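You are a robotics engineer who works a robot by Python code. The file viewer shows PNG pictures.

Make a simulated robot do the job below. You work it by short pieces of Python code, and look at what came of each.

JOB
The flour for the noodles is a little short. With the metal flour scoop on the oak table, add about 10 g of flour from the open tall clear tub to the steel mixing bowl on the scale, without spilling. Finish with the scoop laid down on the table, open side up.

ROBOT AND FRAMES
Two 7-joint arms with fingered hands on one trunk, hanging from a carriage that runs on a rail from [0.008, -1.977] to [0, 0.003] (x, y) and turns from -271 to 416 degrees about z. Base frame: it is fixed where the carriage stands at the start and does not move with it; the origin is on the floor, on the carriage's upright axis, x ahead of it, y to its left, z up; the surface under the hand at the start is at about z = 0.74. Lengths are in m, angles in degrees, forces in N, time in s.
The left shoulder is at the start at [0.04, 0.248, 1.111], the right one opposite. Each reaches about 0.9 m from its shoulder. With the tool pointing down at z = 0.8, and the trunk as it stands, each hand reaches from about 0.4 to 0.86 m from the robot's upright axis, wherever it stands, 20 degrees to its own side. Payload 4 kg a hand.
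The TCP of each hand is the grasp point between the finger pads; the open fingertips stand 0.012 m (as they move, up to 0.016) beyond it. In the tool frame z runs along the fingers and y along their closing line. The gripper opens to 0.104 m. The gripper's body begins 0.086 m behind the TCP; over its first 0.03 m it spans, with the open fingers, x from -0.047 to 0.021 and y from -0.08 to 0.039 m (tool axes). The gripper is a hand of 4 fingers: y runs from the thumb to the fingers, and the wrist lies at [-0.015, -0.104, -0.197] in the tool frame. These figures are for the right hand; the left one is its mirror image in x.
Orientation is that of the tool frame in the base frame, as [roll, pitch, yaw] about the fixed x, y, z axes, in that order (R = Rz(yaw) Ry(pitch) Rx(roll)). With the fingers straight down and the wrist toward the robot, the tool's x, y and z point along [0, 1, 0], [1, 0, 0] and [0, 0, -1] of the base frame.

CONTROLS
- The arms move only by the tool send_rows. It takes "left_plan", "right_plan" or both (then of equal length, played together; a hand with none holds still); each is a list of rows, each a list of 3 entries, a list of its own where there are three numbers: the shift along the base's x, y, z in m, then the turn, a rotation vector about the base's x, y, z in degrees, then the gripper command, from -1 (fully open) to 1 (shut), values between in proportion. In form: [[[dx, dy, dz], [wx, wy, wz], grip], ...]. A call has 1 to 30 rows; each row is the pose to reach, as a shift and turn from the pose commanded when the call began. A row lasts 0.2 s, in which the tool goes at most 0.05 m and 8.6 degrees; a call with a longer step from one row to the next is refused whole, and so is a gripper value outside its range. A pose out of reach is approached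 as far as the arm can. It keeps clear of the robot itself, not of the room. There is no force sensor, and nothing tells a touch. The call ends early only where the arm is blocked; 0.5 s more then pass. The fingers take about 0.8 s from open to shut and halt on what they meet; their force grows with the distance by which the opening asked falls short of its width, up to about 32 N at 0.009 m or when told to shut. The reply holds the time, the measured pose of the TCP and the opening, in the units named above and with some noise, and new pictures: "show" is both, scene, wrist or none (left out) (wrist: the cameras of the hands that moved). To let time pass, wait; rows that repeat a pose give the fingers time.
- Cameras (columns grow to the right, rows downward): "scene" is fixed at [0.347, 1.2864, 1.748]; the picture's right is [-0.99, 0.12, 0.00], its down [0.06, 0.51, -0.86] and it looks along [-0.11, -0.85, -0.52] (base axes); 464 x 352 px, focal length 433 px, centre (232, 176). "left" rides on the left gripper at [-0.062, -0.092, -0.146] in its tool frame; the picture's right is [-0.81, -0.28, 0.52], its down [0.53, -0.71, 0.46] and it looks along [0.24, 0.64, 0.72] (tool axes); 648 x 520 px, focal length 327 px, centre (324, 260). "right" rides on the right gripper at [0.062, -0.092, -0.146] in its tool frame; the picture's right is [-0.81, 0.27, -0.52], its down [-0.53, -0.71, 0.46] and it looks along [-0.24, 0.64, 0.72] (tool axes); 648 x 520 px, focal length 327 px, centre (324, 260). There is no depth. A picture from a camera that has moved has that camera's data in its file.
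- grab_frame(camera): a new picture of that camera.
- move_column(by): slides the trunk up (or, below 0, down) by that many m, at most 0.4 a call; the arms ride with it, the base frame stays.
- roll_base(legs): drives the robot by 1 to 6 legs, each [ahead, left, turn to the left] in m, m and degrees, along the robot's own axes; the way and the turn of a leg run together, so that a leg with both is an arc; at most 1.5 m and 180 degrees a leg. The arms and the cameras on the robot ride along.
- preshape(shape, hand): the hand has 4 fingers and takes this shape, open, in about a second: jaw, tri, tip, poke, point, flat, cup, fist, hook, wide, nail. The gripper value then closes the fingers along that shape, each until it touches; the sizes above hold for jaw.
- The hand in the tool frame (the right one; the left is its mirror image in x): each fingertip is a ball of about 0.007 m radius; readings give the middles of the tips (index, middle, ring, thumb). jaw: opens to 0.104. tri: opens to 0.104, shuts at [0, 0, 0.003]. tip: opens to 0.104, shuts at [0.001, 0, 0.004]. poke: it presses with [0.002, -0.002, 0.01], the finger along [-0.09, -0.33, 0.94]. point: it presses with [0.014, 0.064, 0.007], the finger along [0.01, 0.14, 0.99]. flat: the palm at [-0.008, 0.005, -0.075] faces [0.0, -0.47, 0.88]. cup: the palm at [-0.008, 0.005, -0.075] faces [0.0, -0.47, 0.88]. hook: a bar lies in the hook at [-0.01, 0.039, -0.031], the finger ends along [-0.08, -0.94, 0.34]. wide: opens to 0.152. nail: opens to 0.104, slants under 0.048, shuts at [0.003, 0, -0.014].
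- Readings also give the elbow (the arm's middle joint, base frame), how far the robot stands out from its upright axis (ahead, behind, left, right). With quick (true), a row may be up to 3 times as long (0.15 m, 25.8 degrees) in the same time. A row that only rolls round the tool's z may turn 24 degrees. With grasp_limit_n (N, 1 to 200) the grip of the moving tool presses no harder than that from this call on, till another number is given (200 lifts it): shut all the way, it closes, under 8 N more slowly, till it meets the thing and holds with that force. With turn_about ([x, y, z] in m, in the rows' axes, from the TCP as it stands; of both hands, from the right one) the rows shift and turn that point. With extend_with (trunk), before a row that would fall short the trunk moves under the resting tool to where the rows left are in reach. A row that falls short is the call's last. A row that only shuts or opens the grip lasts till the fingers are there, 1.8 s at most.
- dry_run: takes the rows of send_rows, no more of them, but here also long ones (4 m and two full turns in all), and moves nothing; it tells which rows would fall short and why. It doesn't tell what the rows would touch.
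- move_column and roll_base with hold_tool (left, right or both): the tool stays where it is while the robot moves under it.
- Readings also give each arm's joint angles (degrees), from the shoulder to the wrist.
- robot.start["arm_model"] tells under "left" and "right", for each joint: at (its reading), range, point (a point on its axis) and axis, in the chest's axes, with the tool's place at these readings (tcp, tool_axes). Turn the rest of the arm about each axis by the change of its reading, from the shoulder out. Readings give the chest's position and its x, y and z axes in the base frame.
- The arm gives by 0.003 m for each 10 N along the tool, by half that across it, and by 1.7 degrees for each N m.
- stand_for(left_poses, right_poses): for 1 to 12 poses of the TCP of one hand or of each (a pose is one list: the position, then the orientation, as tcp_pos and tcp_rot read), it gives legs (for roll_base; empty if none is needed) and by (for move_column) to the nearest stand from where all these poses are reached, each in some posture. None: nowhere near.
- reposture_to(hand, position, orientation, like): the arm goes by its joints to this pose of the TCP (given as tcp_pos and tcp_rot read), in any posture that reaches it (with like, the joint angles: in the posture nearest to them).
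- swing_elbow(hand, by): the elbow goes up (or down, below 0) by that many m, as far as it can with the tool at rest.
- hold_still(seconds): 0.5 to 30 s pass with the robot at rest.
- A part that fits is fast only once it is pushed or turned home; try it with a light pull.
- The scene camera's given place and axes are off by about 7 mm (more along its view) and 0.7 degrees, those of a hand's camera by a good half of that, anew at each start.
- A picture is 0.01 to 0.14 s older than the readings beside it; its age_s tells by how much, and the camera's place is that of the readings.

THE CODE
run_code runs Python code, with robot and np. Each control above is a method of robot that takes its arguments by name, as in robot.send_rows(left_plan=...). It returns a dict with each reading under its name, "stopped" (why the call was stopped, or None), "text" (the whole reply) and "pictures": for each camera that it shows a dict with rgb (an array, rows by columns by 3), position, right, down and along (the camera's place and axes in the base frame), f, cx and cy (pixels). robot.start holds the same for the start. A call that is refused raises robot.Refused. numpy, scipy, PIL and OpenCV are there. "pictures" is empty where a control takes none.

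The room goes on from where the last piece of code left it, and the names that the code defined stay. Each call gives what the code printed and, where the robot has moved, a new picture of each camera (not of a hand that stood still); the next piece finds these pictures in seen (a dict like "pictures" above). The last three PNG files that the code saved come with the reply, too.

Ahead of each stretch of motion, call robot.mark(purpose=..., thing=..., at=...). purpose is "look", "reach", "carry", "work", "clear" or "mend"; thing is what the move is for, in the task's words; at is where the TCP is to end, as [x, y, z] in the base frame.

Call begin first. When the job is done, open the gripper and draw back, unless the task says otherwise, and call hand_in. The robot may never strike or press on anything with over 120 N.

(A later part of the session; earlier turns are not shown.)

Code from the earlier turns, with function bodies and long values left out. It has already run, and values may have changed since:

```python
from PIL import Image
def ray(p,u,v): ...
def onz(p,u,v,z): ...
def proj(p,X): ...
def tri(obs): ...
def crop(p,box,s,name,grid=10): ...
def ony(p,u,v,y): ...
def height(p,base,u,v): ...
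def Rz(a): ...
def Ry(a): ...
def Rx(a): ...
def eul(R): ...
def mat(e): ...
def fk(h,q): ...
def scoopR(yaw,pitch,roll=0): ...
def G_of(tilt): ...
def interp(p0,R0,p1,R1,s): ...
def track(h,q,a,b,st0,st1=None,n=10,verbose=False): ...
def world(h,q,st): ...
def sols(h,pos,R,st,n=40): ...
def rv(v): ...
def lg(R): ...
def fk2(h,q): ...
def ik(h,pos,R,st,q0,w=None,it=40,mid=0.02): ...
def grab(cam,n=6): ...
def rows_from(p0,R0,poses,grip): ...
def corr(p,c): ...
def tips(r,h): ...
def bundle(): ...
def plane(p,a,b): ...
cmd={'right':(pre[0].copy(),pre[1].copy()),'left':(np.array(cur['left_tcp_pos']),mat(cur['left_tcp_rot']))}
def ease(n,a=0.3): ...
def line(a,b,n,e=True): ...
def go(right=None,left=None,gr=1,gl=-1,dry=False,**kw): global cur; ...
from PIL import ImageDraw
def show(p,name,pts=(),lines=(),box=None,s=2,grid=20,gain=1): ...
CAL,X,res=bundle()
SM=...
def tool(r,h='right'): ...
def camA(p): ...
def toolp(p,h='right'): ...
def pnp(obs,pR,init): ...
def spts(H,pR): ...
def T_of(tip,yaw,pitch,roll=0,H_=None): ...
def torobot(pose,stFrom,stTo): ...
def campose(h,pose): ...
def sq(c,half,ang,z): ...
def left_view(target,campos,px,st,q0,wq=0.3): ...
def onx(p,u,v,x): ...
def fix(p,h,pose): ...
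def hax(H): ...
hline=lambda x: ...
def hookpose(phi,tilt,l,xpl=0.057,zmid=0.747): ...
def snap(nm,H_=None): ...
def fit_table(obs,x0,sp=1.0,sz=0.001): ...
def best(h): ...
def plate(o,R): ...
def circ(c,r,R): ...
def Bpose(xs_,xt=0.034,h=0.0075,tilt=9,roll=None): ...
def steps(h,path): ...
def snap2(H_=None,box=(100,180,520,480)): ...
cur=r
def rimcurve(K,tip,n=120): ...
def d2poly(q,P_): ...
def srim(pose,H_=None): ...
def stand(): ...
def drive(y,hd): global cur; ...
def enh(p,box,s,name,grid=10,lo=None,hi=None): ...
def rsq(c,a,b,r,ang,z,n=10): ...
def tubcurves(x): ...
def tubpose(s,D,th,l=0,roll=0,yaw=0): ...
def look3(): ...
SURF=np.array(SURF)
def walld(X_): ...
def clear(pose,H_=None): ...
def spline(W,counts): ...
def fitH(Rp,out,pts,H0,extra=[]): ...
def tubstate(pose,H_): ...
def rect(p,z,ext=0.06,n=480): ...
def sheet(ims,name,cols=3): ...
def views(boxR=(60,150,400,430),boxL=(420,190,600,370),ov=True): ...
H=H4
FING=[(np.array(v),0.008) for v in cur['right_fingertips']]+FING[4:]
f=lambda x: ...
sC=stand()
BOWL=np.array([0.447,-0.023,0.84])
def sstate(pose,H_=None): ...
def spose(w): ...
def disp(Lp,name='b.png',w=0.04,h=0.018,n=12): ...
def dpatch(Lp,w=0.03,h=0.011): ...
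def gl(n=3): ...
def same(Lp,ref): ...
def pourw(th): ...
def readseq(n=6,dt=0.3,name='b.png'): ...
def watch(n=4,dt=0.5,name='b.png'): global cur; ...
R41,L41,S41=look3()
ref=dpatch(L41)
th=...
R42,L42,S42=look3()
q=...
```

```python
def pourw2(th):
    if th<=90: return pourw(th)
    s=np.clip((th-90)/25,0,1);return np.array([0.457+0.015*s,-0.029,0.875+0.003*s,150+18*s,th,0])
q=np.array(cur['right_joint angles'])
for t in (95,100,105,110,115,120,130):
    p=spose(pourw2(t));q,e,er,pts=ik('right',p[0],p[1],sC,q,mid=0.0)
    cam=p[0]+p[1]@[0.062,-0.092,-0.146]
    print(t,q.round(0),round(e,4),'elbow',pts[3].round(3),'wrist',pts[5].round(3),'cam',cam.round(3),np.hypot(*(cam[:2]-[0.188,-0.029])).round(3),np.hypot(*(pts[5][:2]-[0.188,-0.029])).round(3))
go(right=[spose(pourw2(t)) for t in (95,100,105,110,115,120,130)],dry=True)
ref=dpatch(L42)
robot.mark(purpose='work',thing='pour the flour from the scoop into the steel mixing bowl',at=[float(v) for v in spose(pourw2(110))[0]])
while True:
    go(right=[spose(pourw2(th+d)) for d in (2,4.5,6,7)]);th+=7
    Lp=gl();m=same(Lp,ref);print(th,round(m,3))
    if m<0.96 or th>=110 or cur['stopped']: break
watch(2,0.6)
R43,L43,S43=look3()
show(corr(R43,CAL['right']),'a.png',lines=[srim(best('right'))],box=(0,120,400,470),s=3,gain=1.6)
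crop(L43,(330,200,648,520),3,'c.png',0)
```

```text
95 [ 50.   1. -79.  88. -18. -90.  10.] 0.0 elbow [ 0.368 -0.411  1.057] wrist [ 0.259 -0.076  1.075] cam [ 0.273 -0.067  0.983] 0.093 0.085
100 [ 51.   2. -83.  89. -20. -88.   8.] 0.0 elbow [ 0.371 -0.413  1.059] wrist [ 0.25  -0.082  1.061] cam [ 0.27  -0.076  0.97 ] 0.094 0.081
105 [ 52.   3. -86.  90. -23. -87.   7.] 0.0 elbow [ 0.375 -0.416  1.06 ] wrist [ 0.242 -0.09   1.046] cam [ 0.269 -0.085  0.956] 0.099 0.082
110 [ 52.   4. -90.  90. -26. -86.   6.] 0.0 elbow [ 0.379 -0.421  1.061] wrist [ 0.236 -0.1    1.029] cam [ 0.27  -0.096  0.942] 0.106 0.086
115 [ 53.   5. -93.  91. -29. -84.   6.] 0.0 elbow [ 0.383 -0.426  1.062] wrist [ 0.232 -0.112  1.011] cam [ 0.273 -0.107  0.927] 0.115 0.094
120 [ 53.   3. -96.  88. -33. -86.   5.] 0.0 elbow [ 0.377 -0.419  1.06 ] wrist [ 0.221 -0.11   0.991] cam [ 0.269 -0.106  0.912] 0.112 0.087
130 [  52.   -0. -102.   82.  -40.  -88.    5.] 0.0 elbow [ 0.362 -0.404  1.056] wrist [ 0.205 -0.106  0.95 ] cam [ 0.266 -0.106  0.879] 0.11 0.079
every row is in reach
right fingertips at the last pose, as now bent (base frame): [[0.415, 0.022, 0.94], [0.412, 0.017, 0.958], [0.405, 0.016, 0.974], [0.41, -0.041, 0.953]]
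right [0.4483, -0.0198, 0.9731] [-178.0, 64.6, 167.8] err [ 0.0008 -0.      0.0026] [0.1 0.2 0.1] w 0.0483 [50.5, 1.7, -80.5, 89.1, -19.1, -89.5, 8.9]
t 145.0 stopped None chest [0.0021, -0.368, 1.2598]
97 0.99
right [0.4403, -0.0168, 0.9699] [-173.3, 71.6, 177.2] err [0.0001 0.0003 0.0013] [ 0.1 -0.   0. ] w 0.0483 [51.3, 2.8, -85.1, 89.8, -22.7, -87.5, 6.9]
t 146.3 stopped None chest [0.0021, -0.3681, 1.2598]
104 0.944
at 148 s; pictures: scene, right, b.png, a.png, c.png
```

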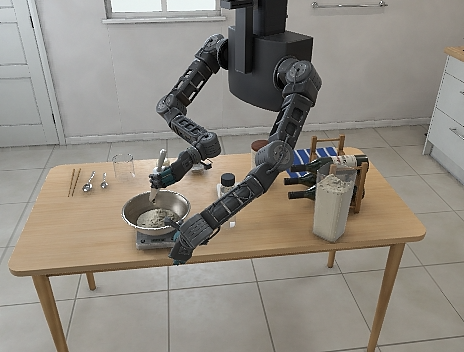

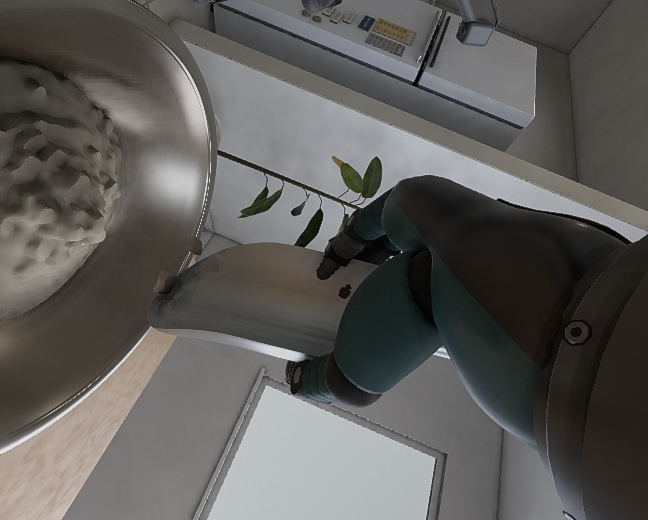

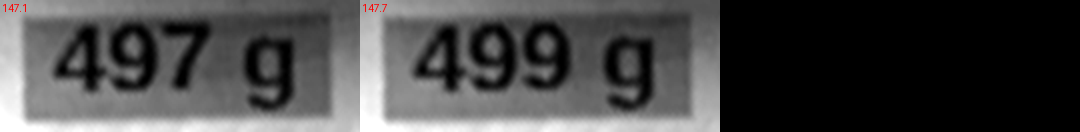

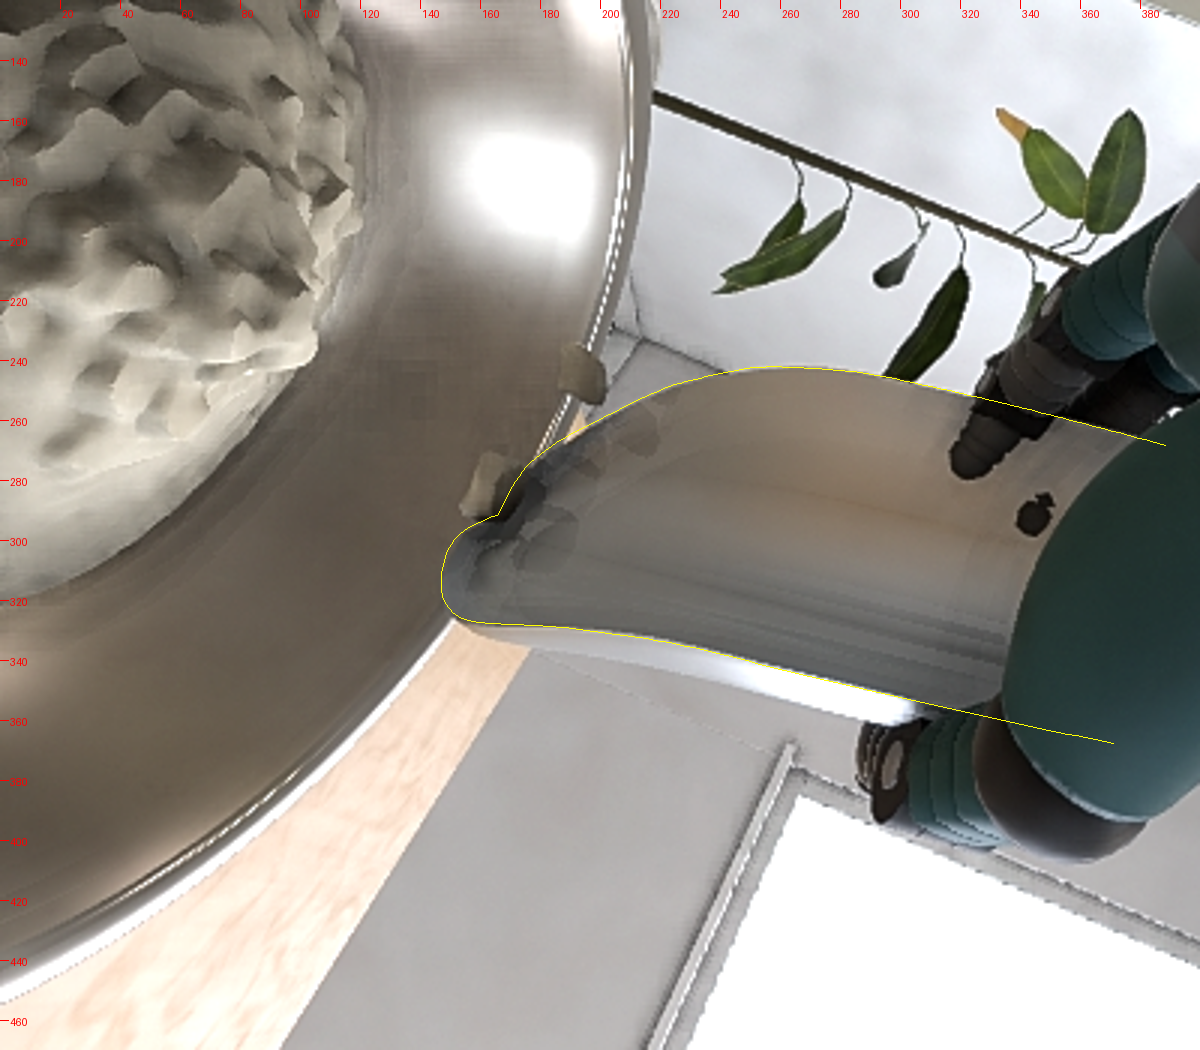

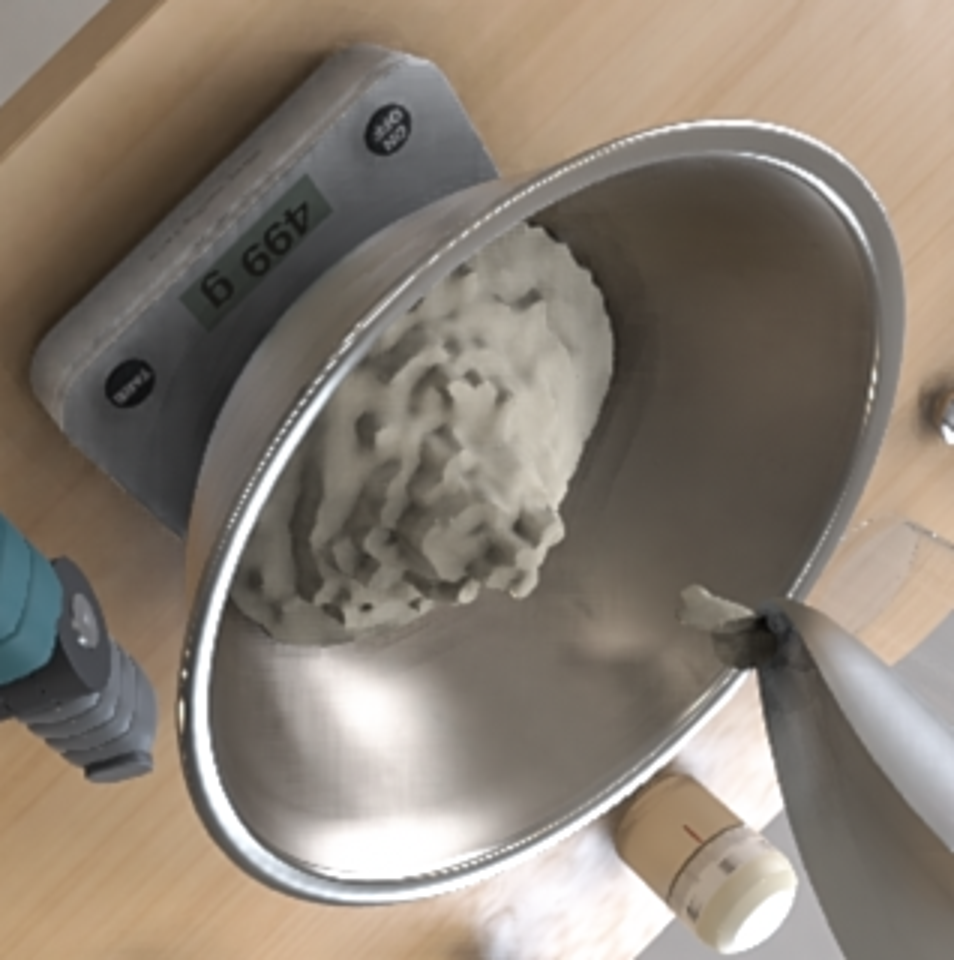

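```python
robot.mark(purpose='work',thing='pour the last crumbs of flour into the steel mixing bowl',at=[float(v) for v in spose(pourw2(115))[0]])
go(right=[spose(pourw2(t)) for t in (106,109,112,114,115)]);th=115
watch(3,0.5)
R44,L44,S44=look3()
show(corr(R44,CAL['right']),'a.png',lines=[srim(best('right'))],box=(0,120,400,470),s=3,gain=1.6)
crop(L44,(330,200,648,520),3,'c.png',0)
```

```text
right [0.4297, -0.018, 0.9658] [-150.8, 81.4, -153.3] err [ 0.0009 -0.0008  0.0028] [-0.   0.  -0.3] w 0.0483 [53.0, 5.2, -93.4, 91.3, -29.0, -84.7, 5.5]
t 149.2 stopped None chest [0.0016, -0.3678, 1.2605]
at 151 s; pictures: scene, right, b.png, a.png, c.png
```

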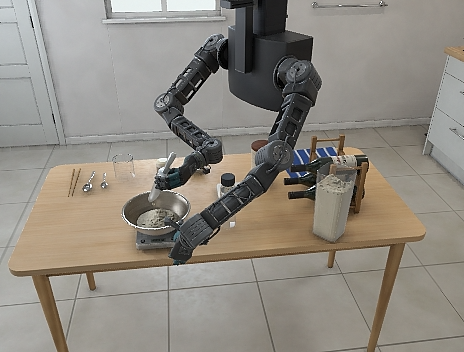

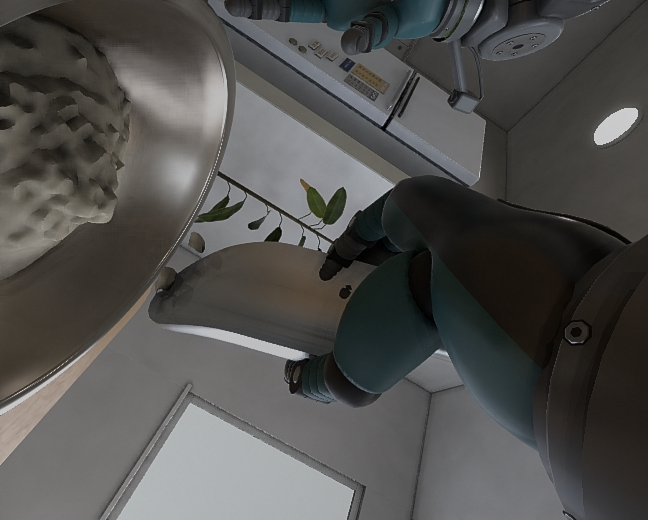

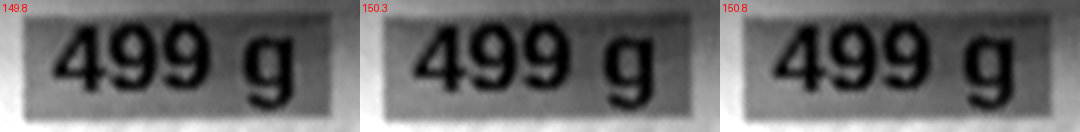

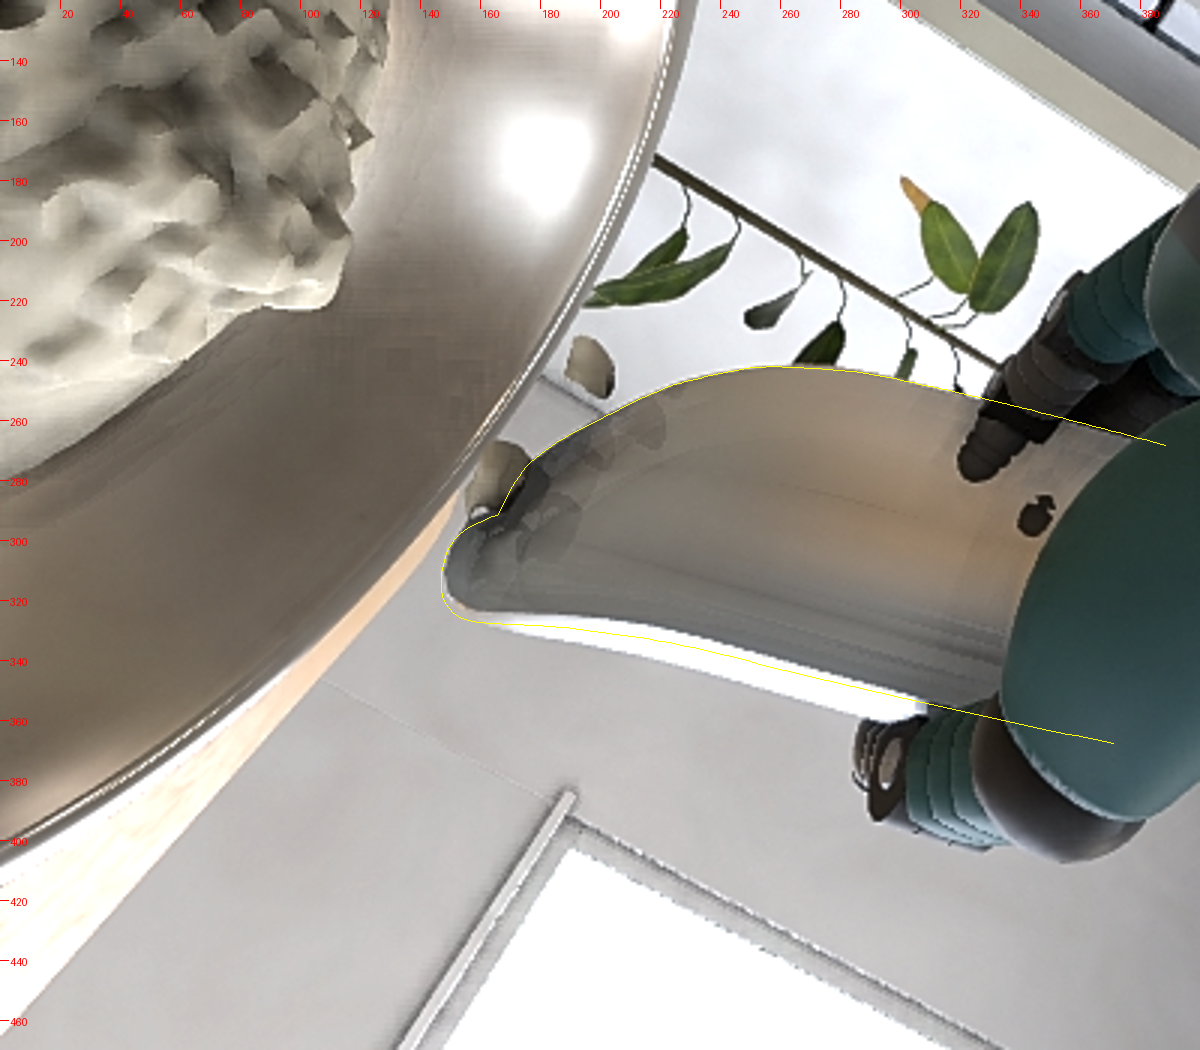

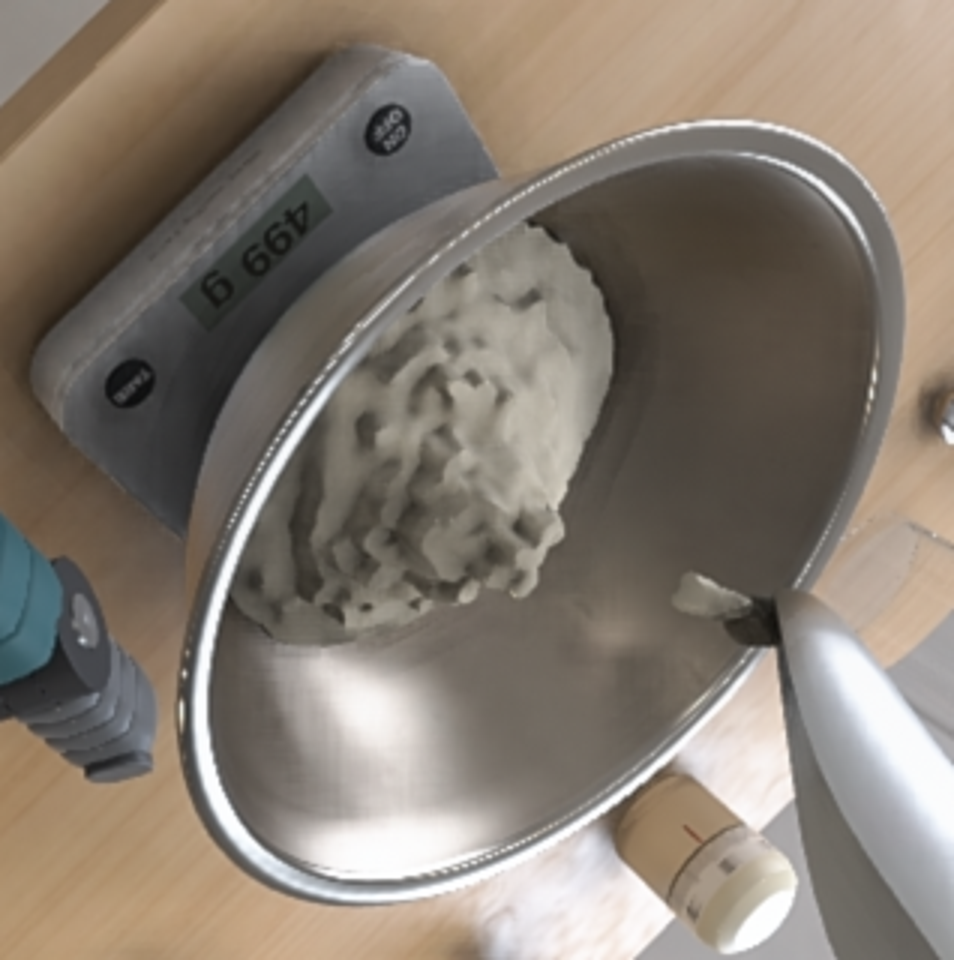

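```python
p0=cmd['right']
path=[(p0[0]+[0,0,dz],p0[1]) for dz in (0.042,-0.004,0.042,-0.004,0.012)]
robot.mark(purpose='work',thing='shake the last crumbs of flour into the steel mixing bowl',at=[float(v) for v in path[-1][0]])
go(right=path)
watch(3,0.5)
R45,L45,S45=look3()
show(corr(R45,CAL['right']),'a.png',lines=[srim(best('right'))],box=(0,120,400,470),s=3,gain=1.6)
crop(L45,(330,200,648,520),3,'c.png',0)
print(cur['right_fingertips'])
```

```text
right [0.4297, -0.0196, 0.9754] [-151.2, 81.3, -153.6] err [ 0.0009 -0.0024  0.0004] [ 0.   0.2 -0.2] w 0.0483 [53.0, 5.5, -92.2, 92.8, -28.8, -85.1, 3.9]
t 152.4 stopped None chest [0.0017, -0.3679, 1.2607]
[[0.0059, 0.0356, 0.003], [-0.0106, 0.029, 0.0019], [-0.0272, 0.0257, -0.0022], [-0.0002, -0.028, 0.0022]]
at 154 s; pictures: scene, right, b.png, a.png, c.png
```

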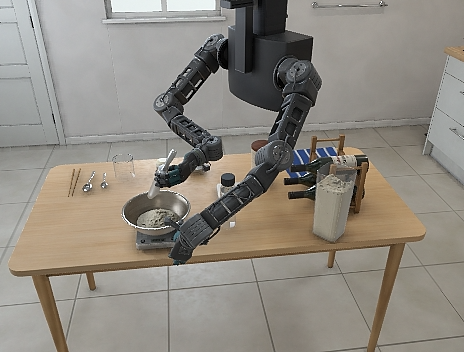

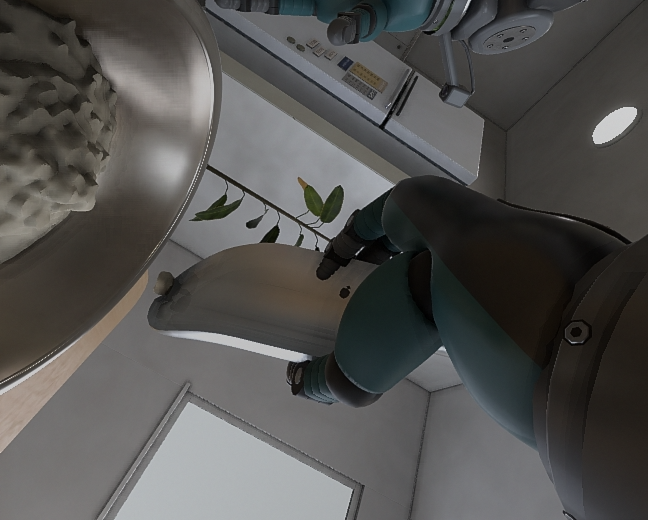

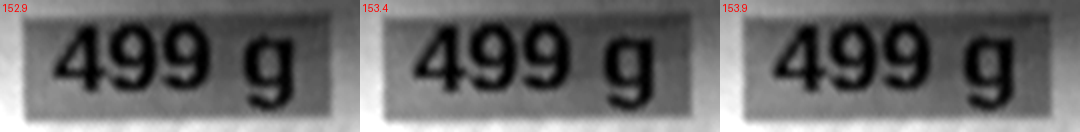

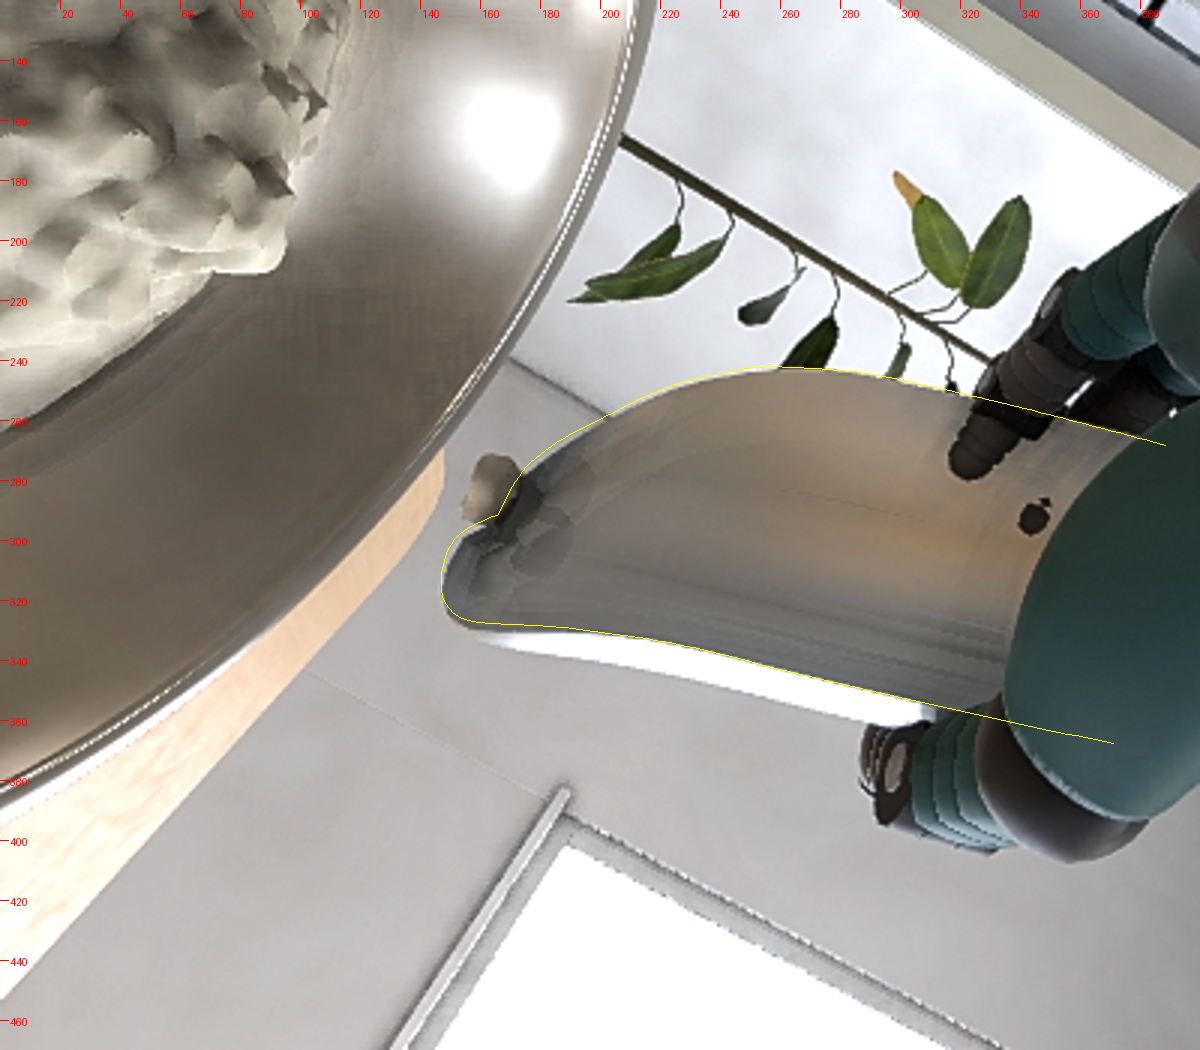

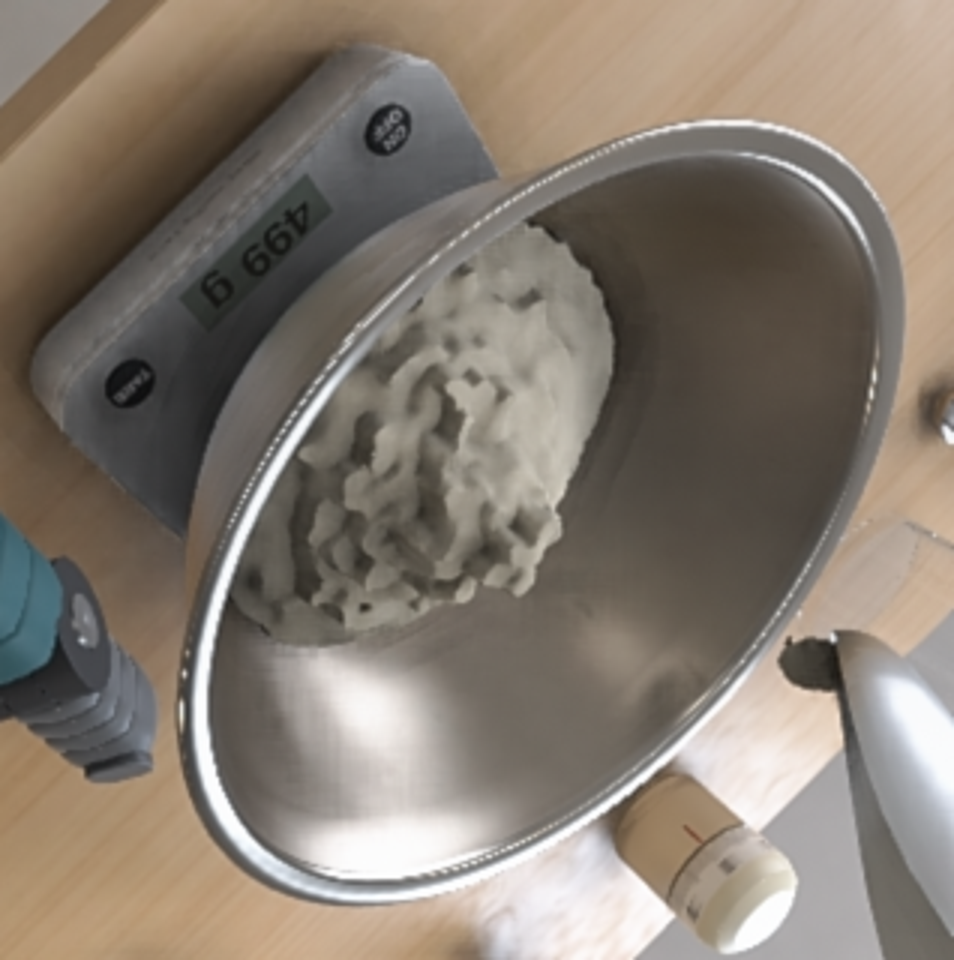

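```python
Sc=corr(S45,CAL['scene'])
for nme,uv in dict(chop1=(69,197),chop2=(73,197),chop3=(80,168),spoonL=(86,189),spoonS=(103,187),glass=(124,175),jar=(163,173)).items(): print(nme,onz(Sc,*uv,0.74).round(3))
print('glass top',onz(Sc,123,158,0.81).round(3))
sC=stand();q0=np.array([33,17,-32,80,62,-54,-3.])
for yaw in (95,110,125,140):
  for ox,oy in ((0.68,-0.09),(0.70,-0.09),(0.72,-0.08)):
    Rs=scoopR(yaw,2,7);tip=np.array([ox,oy,0.781])+Rs@SM['tip']
    p=T_of(tip,yaw,2,7)
    out=[]
    for dz in (0,-0.03):
        q,e,er,pts=ik('right',p[0],p[1],(sC[0],sC[1],sC[2]+dz),q0);out.append((round(e,4),q.round(0)))
    print(yaw,ox,oy,'tip',tip.round(3),out[0],out[1][0],out[1][1][3],'wrist',pts[5].round(2),'elbow',pts[3].round(2))
```

```text
chop1 [ 0.824 -0.296  0.74 ]
chop2 [ 0.808 -0.294  0.74 ]
chop3 [ 0.82  -0.539  0.74 ]
spoonL [ 0.764 -0.35   0.74 ]
spoonS [ 0.693 -0.357  0.74 ]
glass [ 0.612 -0.448  0.74 ]
jar [ 0.437 -0.444  0.74 ]
glass top [ 0.61 -0.48  0.81]
95 0.68 -0.09 tip [0.666 0.037 0.75 ] (np.float64(0.0), array([ 38.,  -5., -17.,  38.,  -8., -28.,  61.])) 0.0 48.0 wrist [ 0.57 -0.18  0.91] elbow [ 0.33 -0.43  0.99]
95 0.7 -0.09 tip [0.686 0.037 0.75 ] (np.float64(0.0), array([ 45.,  -5., -17.,  27.,  -6., -23.,  60.])) 0.0 40.0 wrist [ 0.59 -0.18  0.91] elbow [ 0.35 -0.42  1.  ]
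95 0.72 -0.08 tip [0.706 0.047 0.75 ] (np.float64(0.012), array([ 51.,  -7.,  -8.,  15., -10., -18.,  55.])) 0.0 22.0 wrist [ 0.61 -0.17  0.91] elbow [ 0.37 -0.39  1.05]
110 0.68 -0.09 tip [0.633 0.029 0.75 ] (np.float64(0.0), array([ 41.,   2., -27.,  36.,  29., -25.,  29.])) 0.0 46.0 wrist [ 0.6  -0.2   0.91] elbow [ 0.36 -0.45  1.  ]
110 0.7 -0.09 tip [0.653 0.029 0.75 ] (np.float64(0.0), array([ 48.,  -1., -27.,  23.,  40., -21.,  17.])) 0.0 37.0 wrist [ 0.62 -0.2   0.91] elbow [ 0.37 -0.44  1.02]
110 0.72 -0.08 tip [0.673 0.039 0.75 ] (np.float64(0.0163), array([ 55.,  -2., -47.,  12.,  65., -16.,  12.])) 0.0005 10.0 wrist [ 0.64 -0.19  0.91] elbow [ 0.39 -0.38  1.08]
125 0.68 -0.09 tip [0.604 0.013 0.75 ] (np.float64(0.0), array([ 48.,   1., -27.,  23.,  64., -29., -14.])) 0.0 38.0 wrist [ 0.63 -0.22  0.91] elbow [ 0.38 -0.45  1.02]
125 0.7 -0.09 tip [0.624 0.013 0.75 ] (np.float64(0.0138), array([ 51.,   2., -35.,  19.,  76., -28., -18.])) 0.0 24.0 wrist [ 0.65 -0.22  0.91] elbow [ 0.39 -0.42  1.05]
125 0.72 -0.08 tip [0.644 0.023 0.75 ] (np.float64(0.0378), array([ 54.,  -1., -32.,  13.,  76., -27., -23.])) 0.0221 16.0 wrist [ 0.65 -0.21  0.91] elbow [ 0.4  -0.4   1.07]
140 0.68 -0.09 tip [ 0.58 -0.01  0.75] (np.float64(0.0216), array([ 53.,   1., -27.,  15.,  78., -40., -39.])) 0.0017 10.0 wrist [ 0.66 -0.23  0.91] elbow [ 0.4  -0.4   1.08]
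140 0.7 -0.09 tip [ 0.6  -0.01  0.75] (np.float64(0.0378), array([ 54.,   1., -27.,  13.,  79., -40., -39.])) 0.0211 14.0 wrist [ 0.67 -0.23  0.92] elbow [ 0.4  -0.41  1.07]
140 0.72 -0.08 tip [ 0.62 -0.    0.75] (np.float64(0.0605), array([ 54.,  -0., -28.,  13.,  78., -40., -38.])) 0.0434 13.0 wrist [ 0.66 -0.22  0.92] elbow [ 0.4  -0.4   1.07]
at 154 s; pictures: none, as the robot has not moved
```

```python
def lows(p):
    S_=p[0]+(H[0]+SURF@H[1].T)@p[1].T
    ft=p[0]+np.array(cur['right_fingertips'])@p[1].T
    i=S_[:,2].argmin()
    return S_[i,2].round(4),SURF[i].round(3),(ft[:,2]-[0.0075,0.0075,0.0075,0.009]).round(4),np.degrees(np.arcsin(p[1][2,1])).round(1)
for roll in (0,5,10):
    for pit in (0,3,6):
        print(roll,pit,lows(T_of([0.65,0.015,0.75],105,pit,roll)))
def bowlclear(p):
    S_=p[0]+(H[0]+SURF@H[1].T)@p[1].T
    ex=[(f[0],f[1]) for f in FING]+[(np.array([0.062,-0.092,-0.146]),0.025),(np.array([-0.01,-0.05,-0.09]),0.04),(np.array([-0.015,-0.104,-0.197]),0.05),(np.array([0,-0.055,-0.04]),0.02)]
    X_=np.r_[S_,[p[0]+p[1]@e[0] for e in ex]];rad=np.r_[np.zeros(len(S_)),[e[1] for e in ex]]
    rr=np.hypot(X_[:,0]-BOWL[0],X_[:,1]-BOWL[1])
    d=np.hypot(np.maximum(rr-0.123,0),np.maximum(X_[:,2]-0.845,0))-rad
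    return d.min().round(3)
w0=np.r_[pourw2(115)];w0[2]+=0.012
print(np.abs(spose(w0)[0]-cmd['right'][0]).max())
Wp=spline([w0,(0.475,-0.025,0.895,152,78,0),(0.525,-0.015,0.897,131,42,2),(0.63,0.008,0.868,110,15,5),(0.652,0.014,0.80,105,6,6),(0.652,0.015,0.765,105,4,6)],[7,6,6,4,3])
path=[spose(w) for w in Wp]
print(steps('right',path),[bowlclear(p) for p in path])
go(right=path,dry=True)
q=np.array(cur['right_joint angles'])
for p in path[1::3]:
    q,e,er,pts=ik('right',p[0],p[1],sC,q,mid=0.0);print(q.round(0),round(e,4),pts[3].round(3),pts[5].round(3))
```

```text
0 0 (np.float64(0.7419), array([ 0.004,  0.   , -0.035]), array([0.7545, 0.7455, 0.7396, 0.7384]), np.float64(10.9))
0 3 (np.float64(0.7431), array([ 0.106,  0.   , -0.035]), array([0.7592, 0.751 , 0.7459, 0.7434]), np.float64(10.9))
0 6 (np.float64(0.7442), array([ 0.108,  0.   , -0.035]), array([0.7638, 0.7564, 0.7522, 0.7483]), np.float64(10.9))
5 0 (np.float64(0.7415), array([ 0.104, -0.009, -0.035]), array([0.7512, 0.7427, 0.737 , 0.7406]), np.float64(5.9))
5 3 (np.float64(0.7428), array([ 0.106, -0.009, -0.035]), array([0.7558, 0.7481, 0.7433, 0.7455]), np.float64(5.9))
5 6 (np.float64(0.7439), array([ 0.108, -0.009, -0.034]), array([0.7605, 0.7536, 0.7496, 0.7505]), np.float64(5.9))
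10 0 (np.float64(0.7407), array([ 0.104, -0.013, -0.034]), array([0.7478, 0.7399, 0.7345, 0.7427]), np.float64(0.9))
10 3 (np.float64(0.7419), array([ 0.106, -0.013, -0.034]), array([0.7525, 0.7453, 0.7408, 0.7477]), np.float64(0.9))
10 6 (np.float64(0.7431), array([ 0.108, -0.013, -0.034]), array([0.7571, 0.7508, 0.7471, 0.7526]), np.float64(1.0))
0.0
(np.float64(0.023812161631848922), np.float64(7.449214419167781)) [np.float64(0.045), np.float64(0.047), np.float64(0.048), np.float64(0.049), np.float64(0.05), np.float64(0.051), np.float64(0.051), np.float64(0.051), np.float64(0.052), np.float64(0.052), np.float64(0.052), np.float64(0.052), np.float64(0.052), np.float64(0.051), np.float64(0.048), np.float64(0.044), np.float64(0.044), np.float64(0.047), np.float64(0.05), np.float64(0.049), np.float64(0.049), np.float64(0.053), np.float64(0.055), np.float64(0.055), np.float64(0.055), np.float64(0.055)]
every row is in reach
right fingertips at the last pose, as now bent (base frame): [[0.713, -0.061, 0.781], [0.711, -0.077, 0.773], [0.713, -0.094, 0.768], [0.653, -0.083, 0.773]]
[ 53.   6. -85.  94. -21. -84.   5.] 0.0 [ 0.387 -0.429  1.065] [ 0.253 -0.103  1.061]
[ 52.   6. -75.  94. -11. -85.   8.] 0.0 [ 0.389 -0.432  1.065] [ 0.296 -0.095  1.109]
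[ 49.   8. -64.  93.  -2. -84.  13.] 0.0 [ 0.389 -0.442  1.06 ] [ 0.351 -0.1    1.141]
[ 46.   9. -52.  90.   5. -81.  21.] 0.0 [ 0.389 -0.458  1.05 ] [ 0.426 -0.123  1.153]
[ 43.  11. -42.  86.  10. -75.  30.] 0.0 [ 0.384 -0.474  1.039] [ 0.49  -0.153  1.141]
[ 40.  10. -34.  76.  12. -65.  39.] 0.0 [ 0.378 -0.476  1.032] [ 0.552 -0.177  1.102]
[ 38.   8. -30.  68.  12. -54.  45.] 0.0 [ 0.369 -0.474  1.024] [ 0.581 -0.193  1.049]
[ 37.   6. -28.  56.  13. -40.  47.] 0.0 [ 0.358 -0.466  1.018] [ 0.591 -0.204  0.975]
[ 38.   5. -28.  47.  15. -31.  45.] 0.0 [ 0.356 -0.457  1.02 ] [ 0.592 -0.209  0.933]
at 154 s; pictures: scene
```

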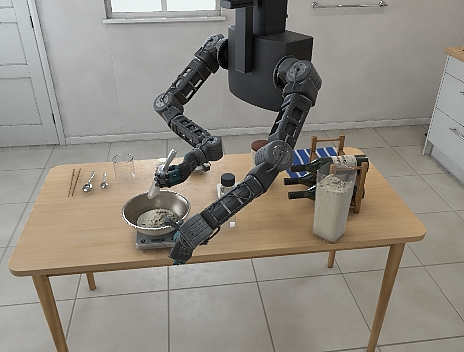

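```python
robot.mark(purpose='carry',thing='the metal flour scoop to the table, open side up',at=[float(v) for v in spose((0.652,0.015,0.7465,105,3.5,6))[0]])
go(right=path)
R46,L46,S46=look3();disp(L46)
show(corr(R46,CAL['right']),'a.png',lines=[srim(best('right'))],box=(0,120,400,470),s=3,gain=1.4)
show(corr(S46,CAL['scene']),'c.png',lines=[srim(best('right'))],box=(50,170,190,270),s=8,gain=1.1)
print(lows(best('right')),cur['right_fingertips'])
```

```text
right [0.6811, -0.0761, 0.7772] [174.3, -28.1, 107.6] err [0.0015 0.0002 0.0012] [ 0.2 -0.   0. ] w 0.048 [39.0, 7.3, -35.0, 47.9, 17.2, -30.7, 50.4]
t 159.6 stopped None chest [0.0021, -0.3684, 1.2584]
(np.float64(0.7587), array([ 0.108, -0.009, -0.034]), array([0.7723, 0.765 , 0.761 , 0.7632]), np.float64(5.0)) [[0.0059, 0.0356, 0.003], [-0.0106, 0.029, 0.0019], [-0.0268, 0.0265, -0.0025], [-0.0002, -0.028, 0.0022]]
at 160 s; pictures: scene, right, b.png, a.png, c.png
```

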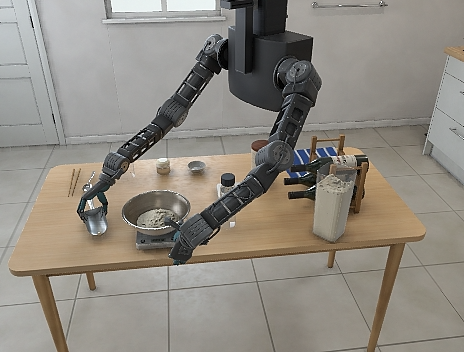

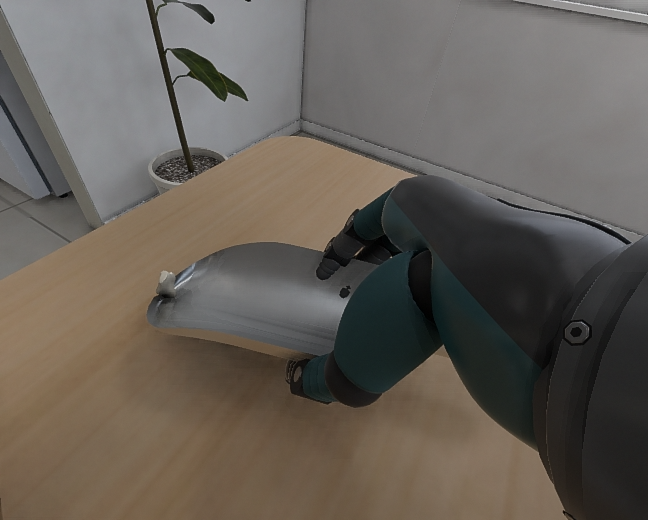

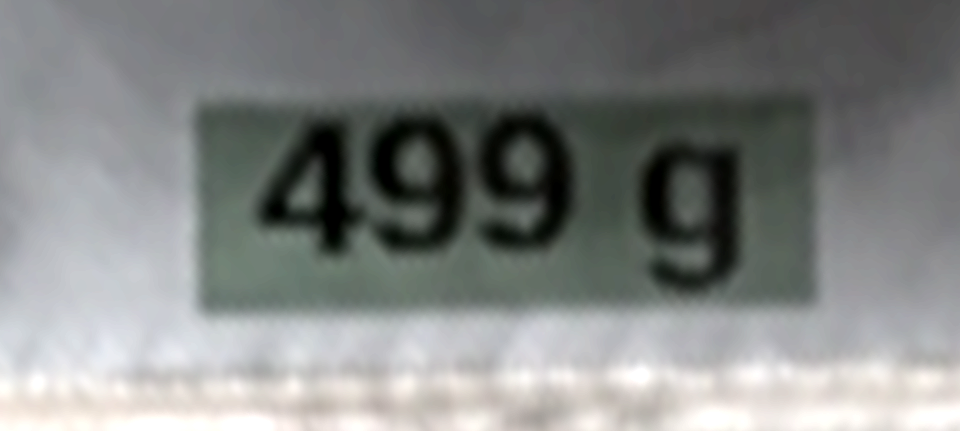

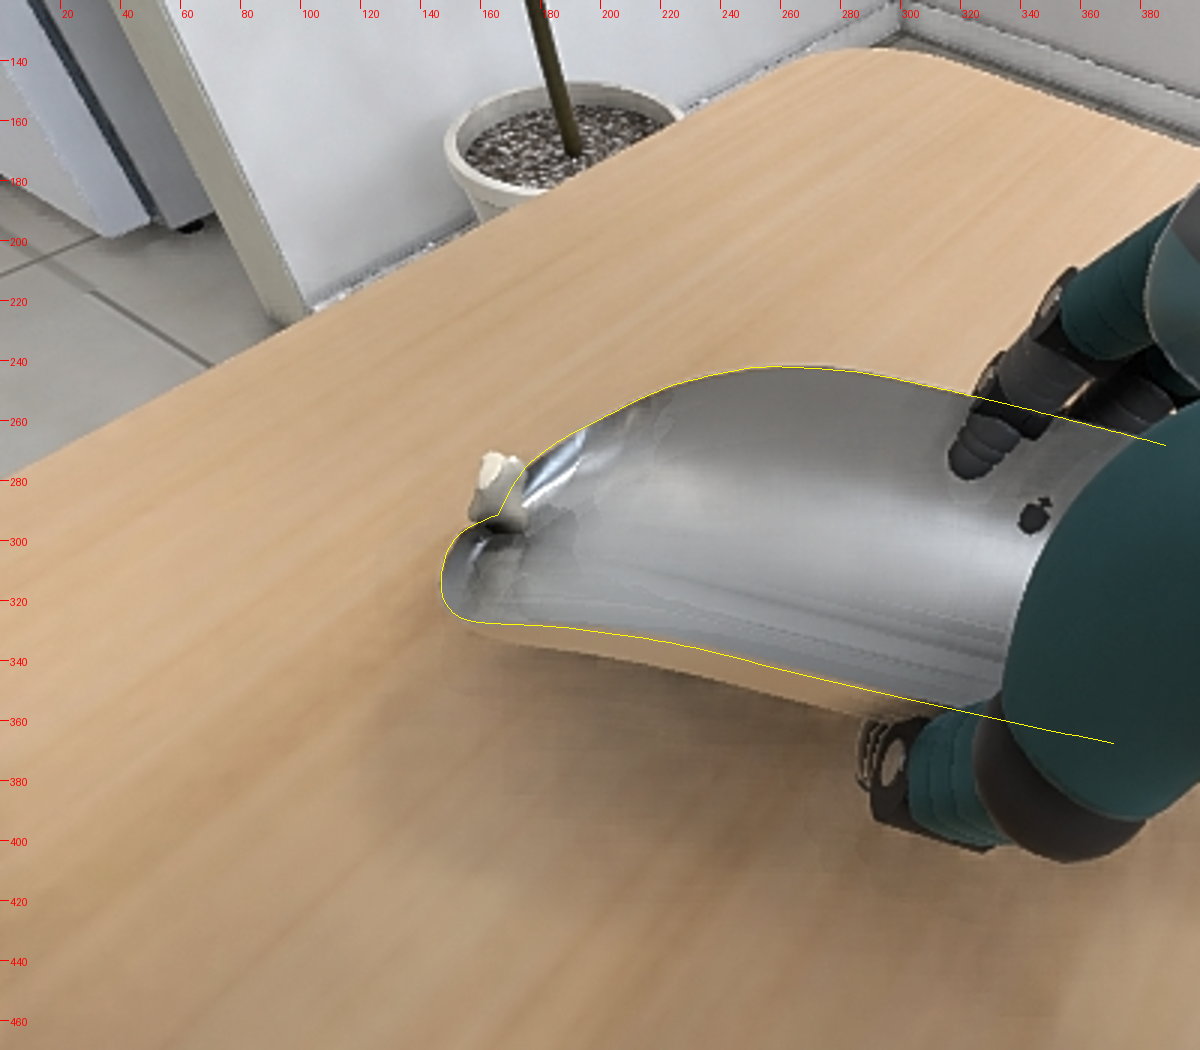

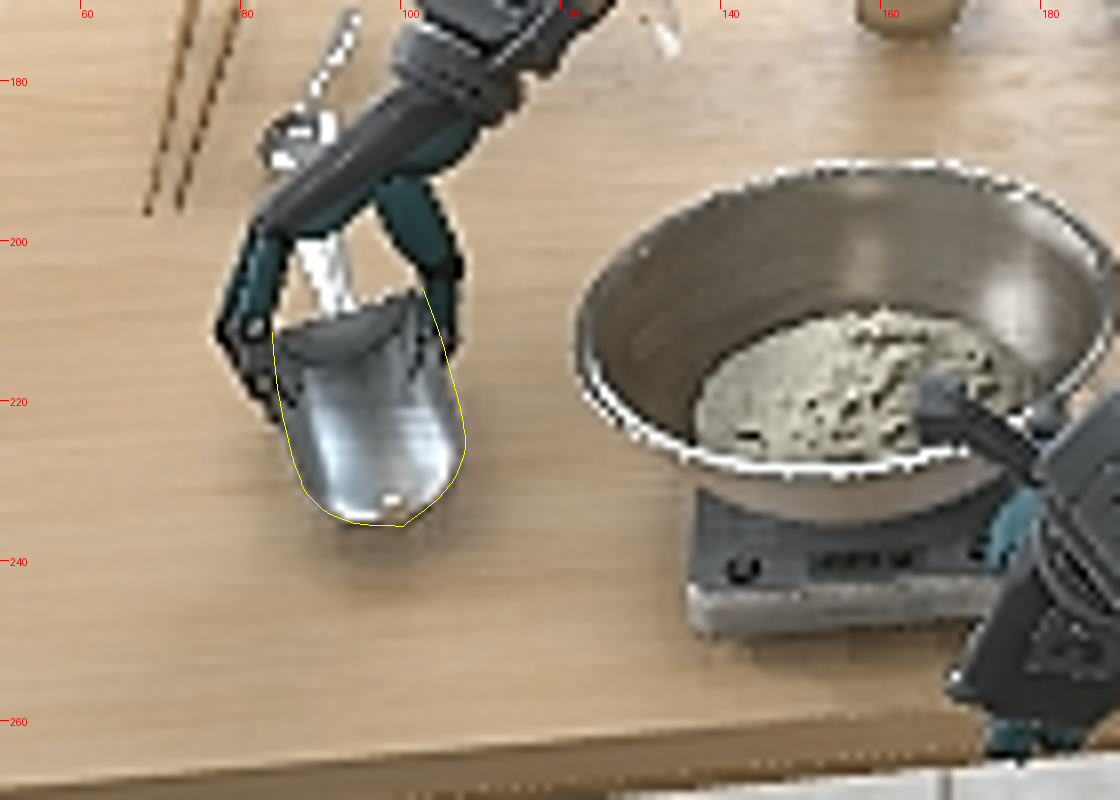

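```python
pf=spose((0.652,0.015,0.7462,105,3.5,6))
robot.mark(purpose='carry',thing='lay the metal flour scoop on the table, open side up',at=[float(v) for v in pf[0]])
go(right=[interp(*cmd['right'],*pf,s) for s in (0.35,0.68,0.9,1.0)])
robot.mark(purpose='clear',thing='let go of the metal flour scoop',at=[float(v) for v in pf[0]+[0,0,0.002]])
rows=[[[0,0,dz],[0,0,0],g] for dz,g in ((0,0.1),(0,-0.1),(0.0005,-0.3),(0.001,-0.55),(0.0015,-0.8),(0.002,-1))]
cur=robot.send_rows(right_plan=rows);cmd['right']=(pf[0]+[0,0,0.002],pf[1])
print(cur['stopped'],cur['right_tcp_pos'],cur['right_gripper_width'],cur['right_fingertips'])
R47,L47,S47=look3()
show(corr(R47,CAL['right']),'a.png',lines=[srim(best('right'))],box=(0,120,400,470),s=3,gain=1.4)
show(corr(S47,CAL['scene']),'c.png',box=(50,170,190,270),s=8,gain=1.1)
```

```text
right [0.6795, -0.0767, 0.7576] [174.4, -28.6, 107.5] err [-0.0002 -0.0003  0.0012] [ 0.1  0.1 -0. ] w 0.048 [39.8, 5.9, -35.2, 42.5, 18.7, -26.6, 48.8]
t 160.9 stopped None chest [0.0021, -0.3684, 1.2584]
None [0.6807, -0.0761, 0.7592] 0.1025 [[0.006, 0.0543, 0.0035], [-0.0101, 0.0586, 0.004], [-0.0273, 0.0591, -0.0002], [-0.0003, -0.0606, 0.0023]]
at 165 s; pictures: scene, right, a.png, c.png
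```

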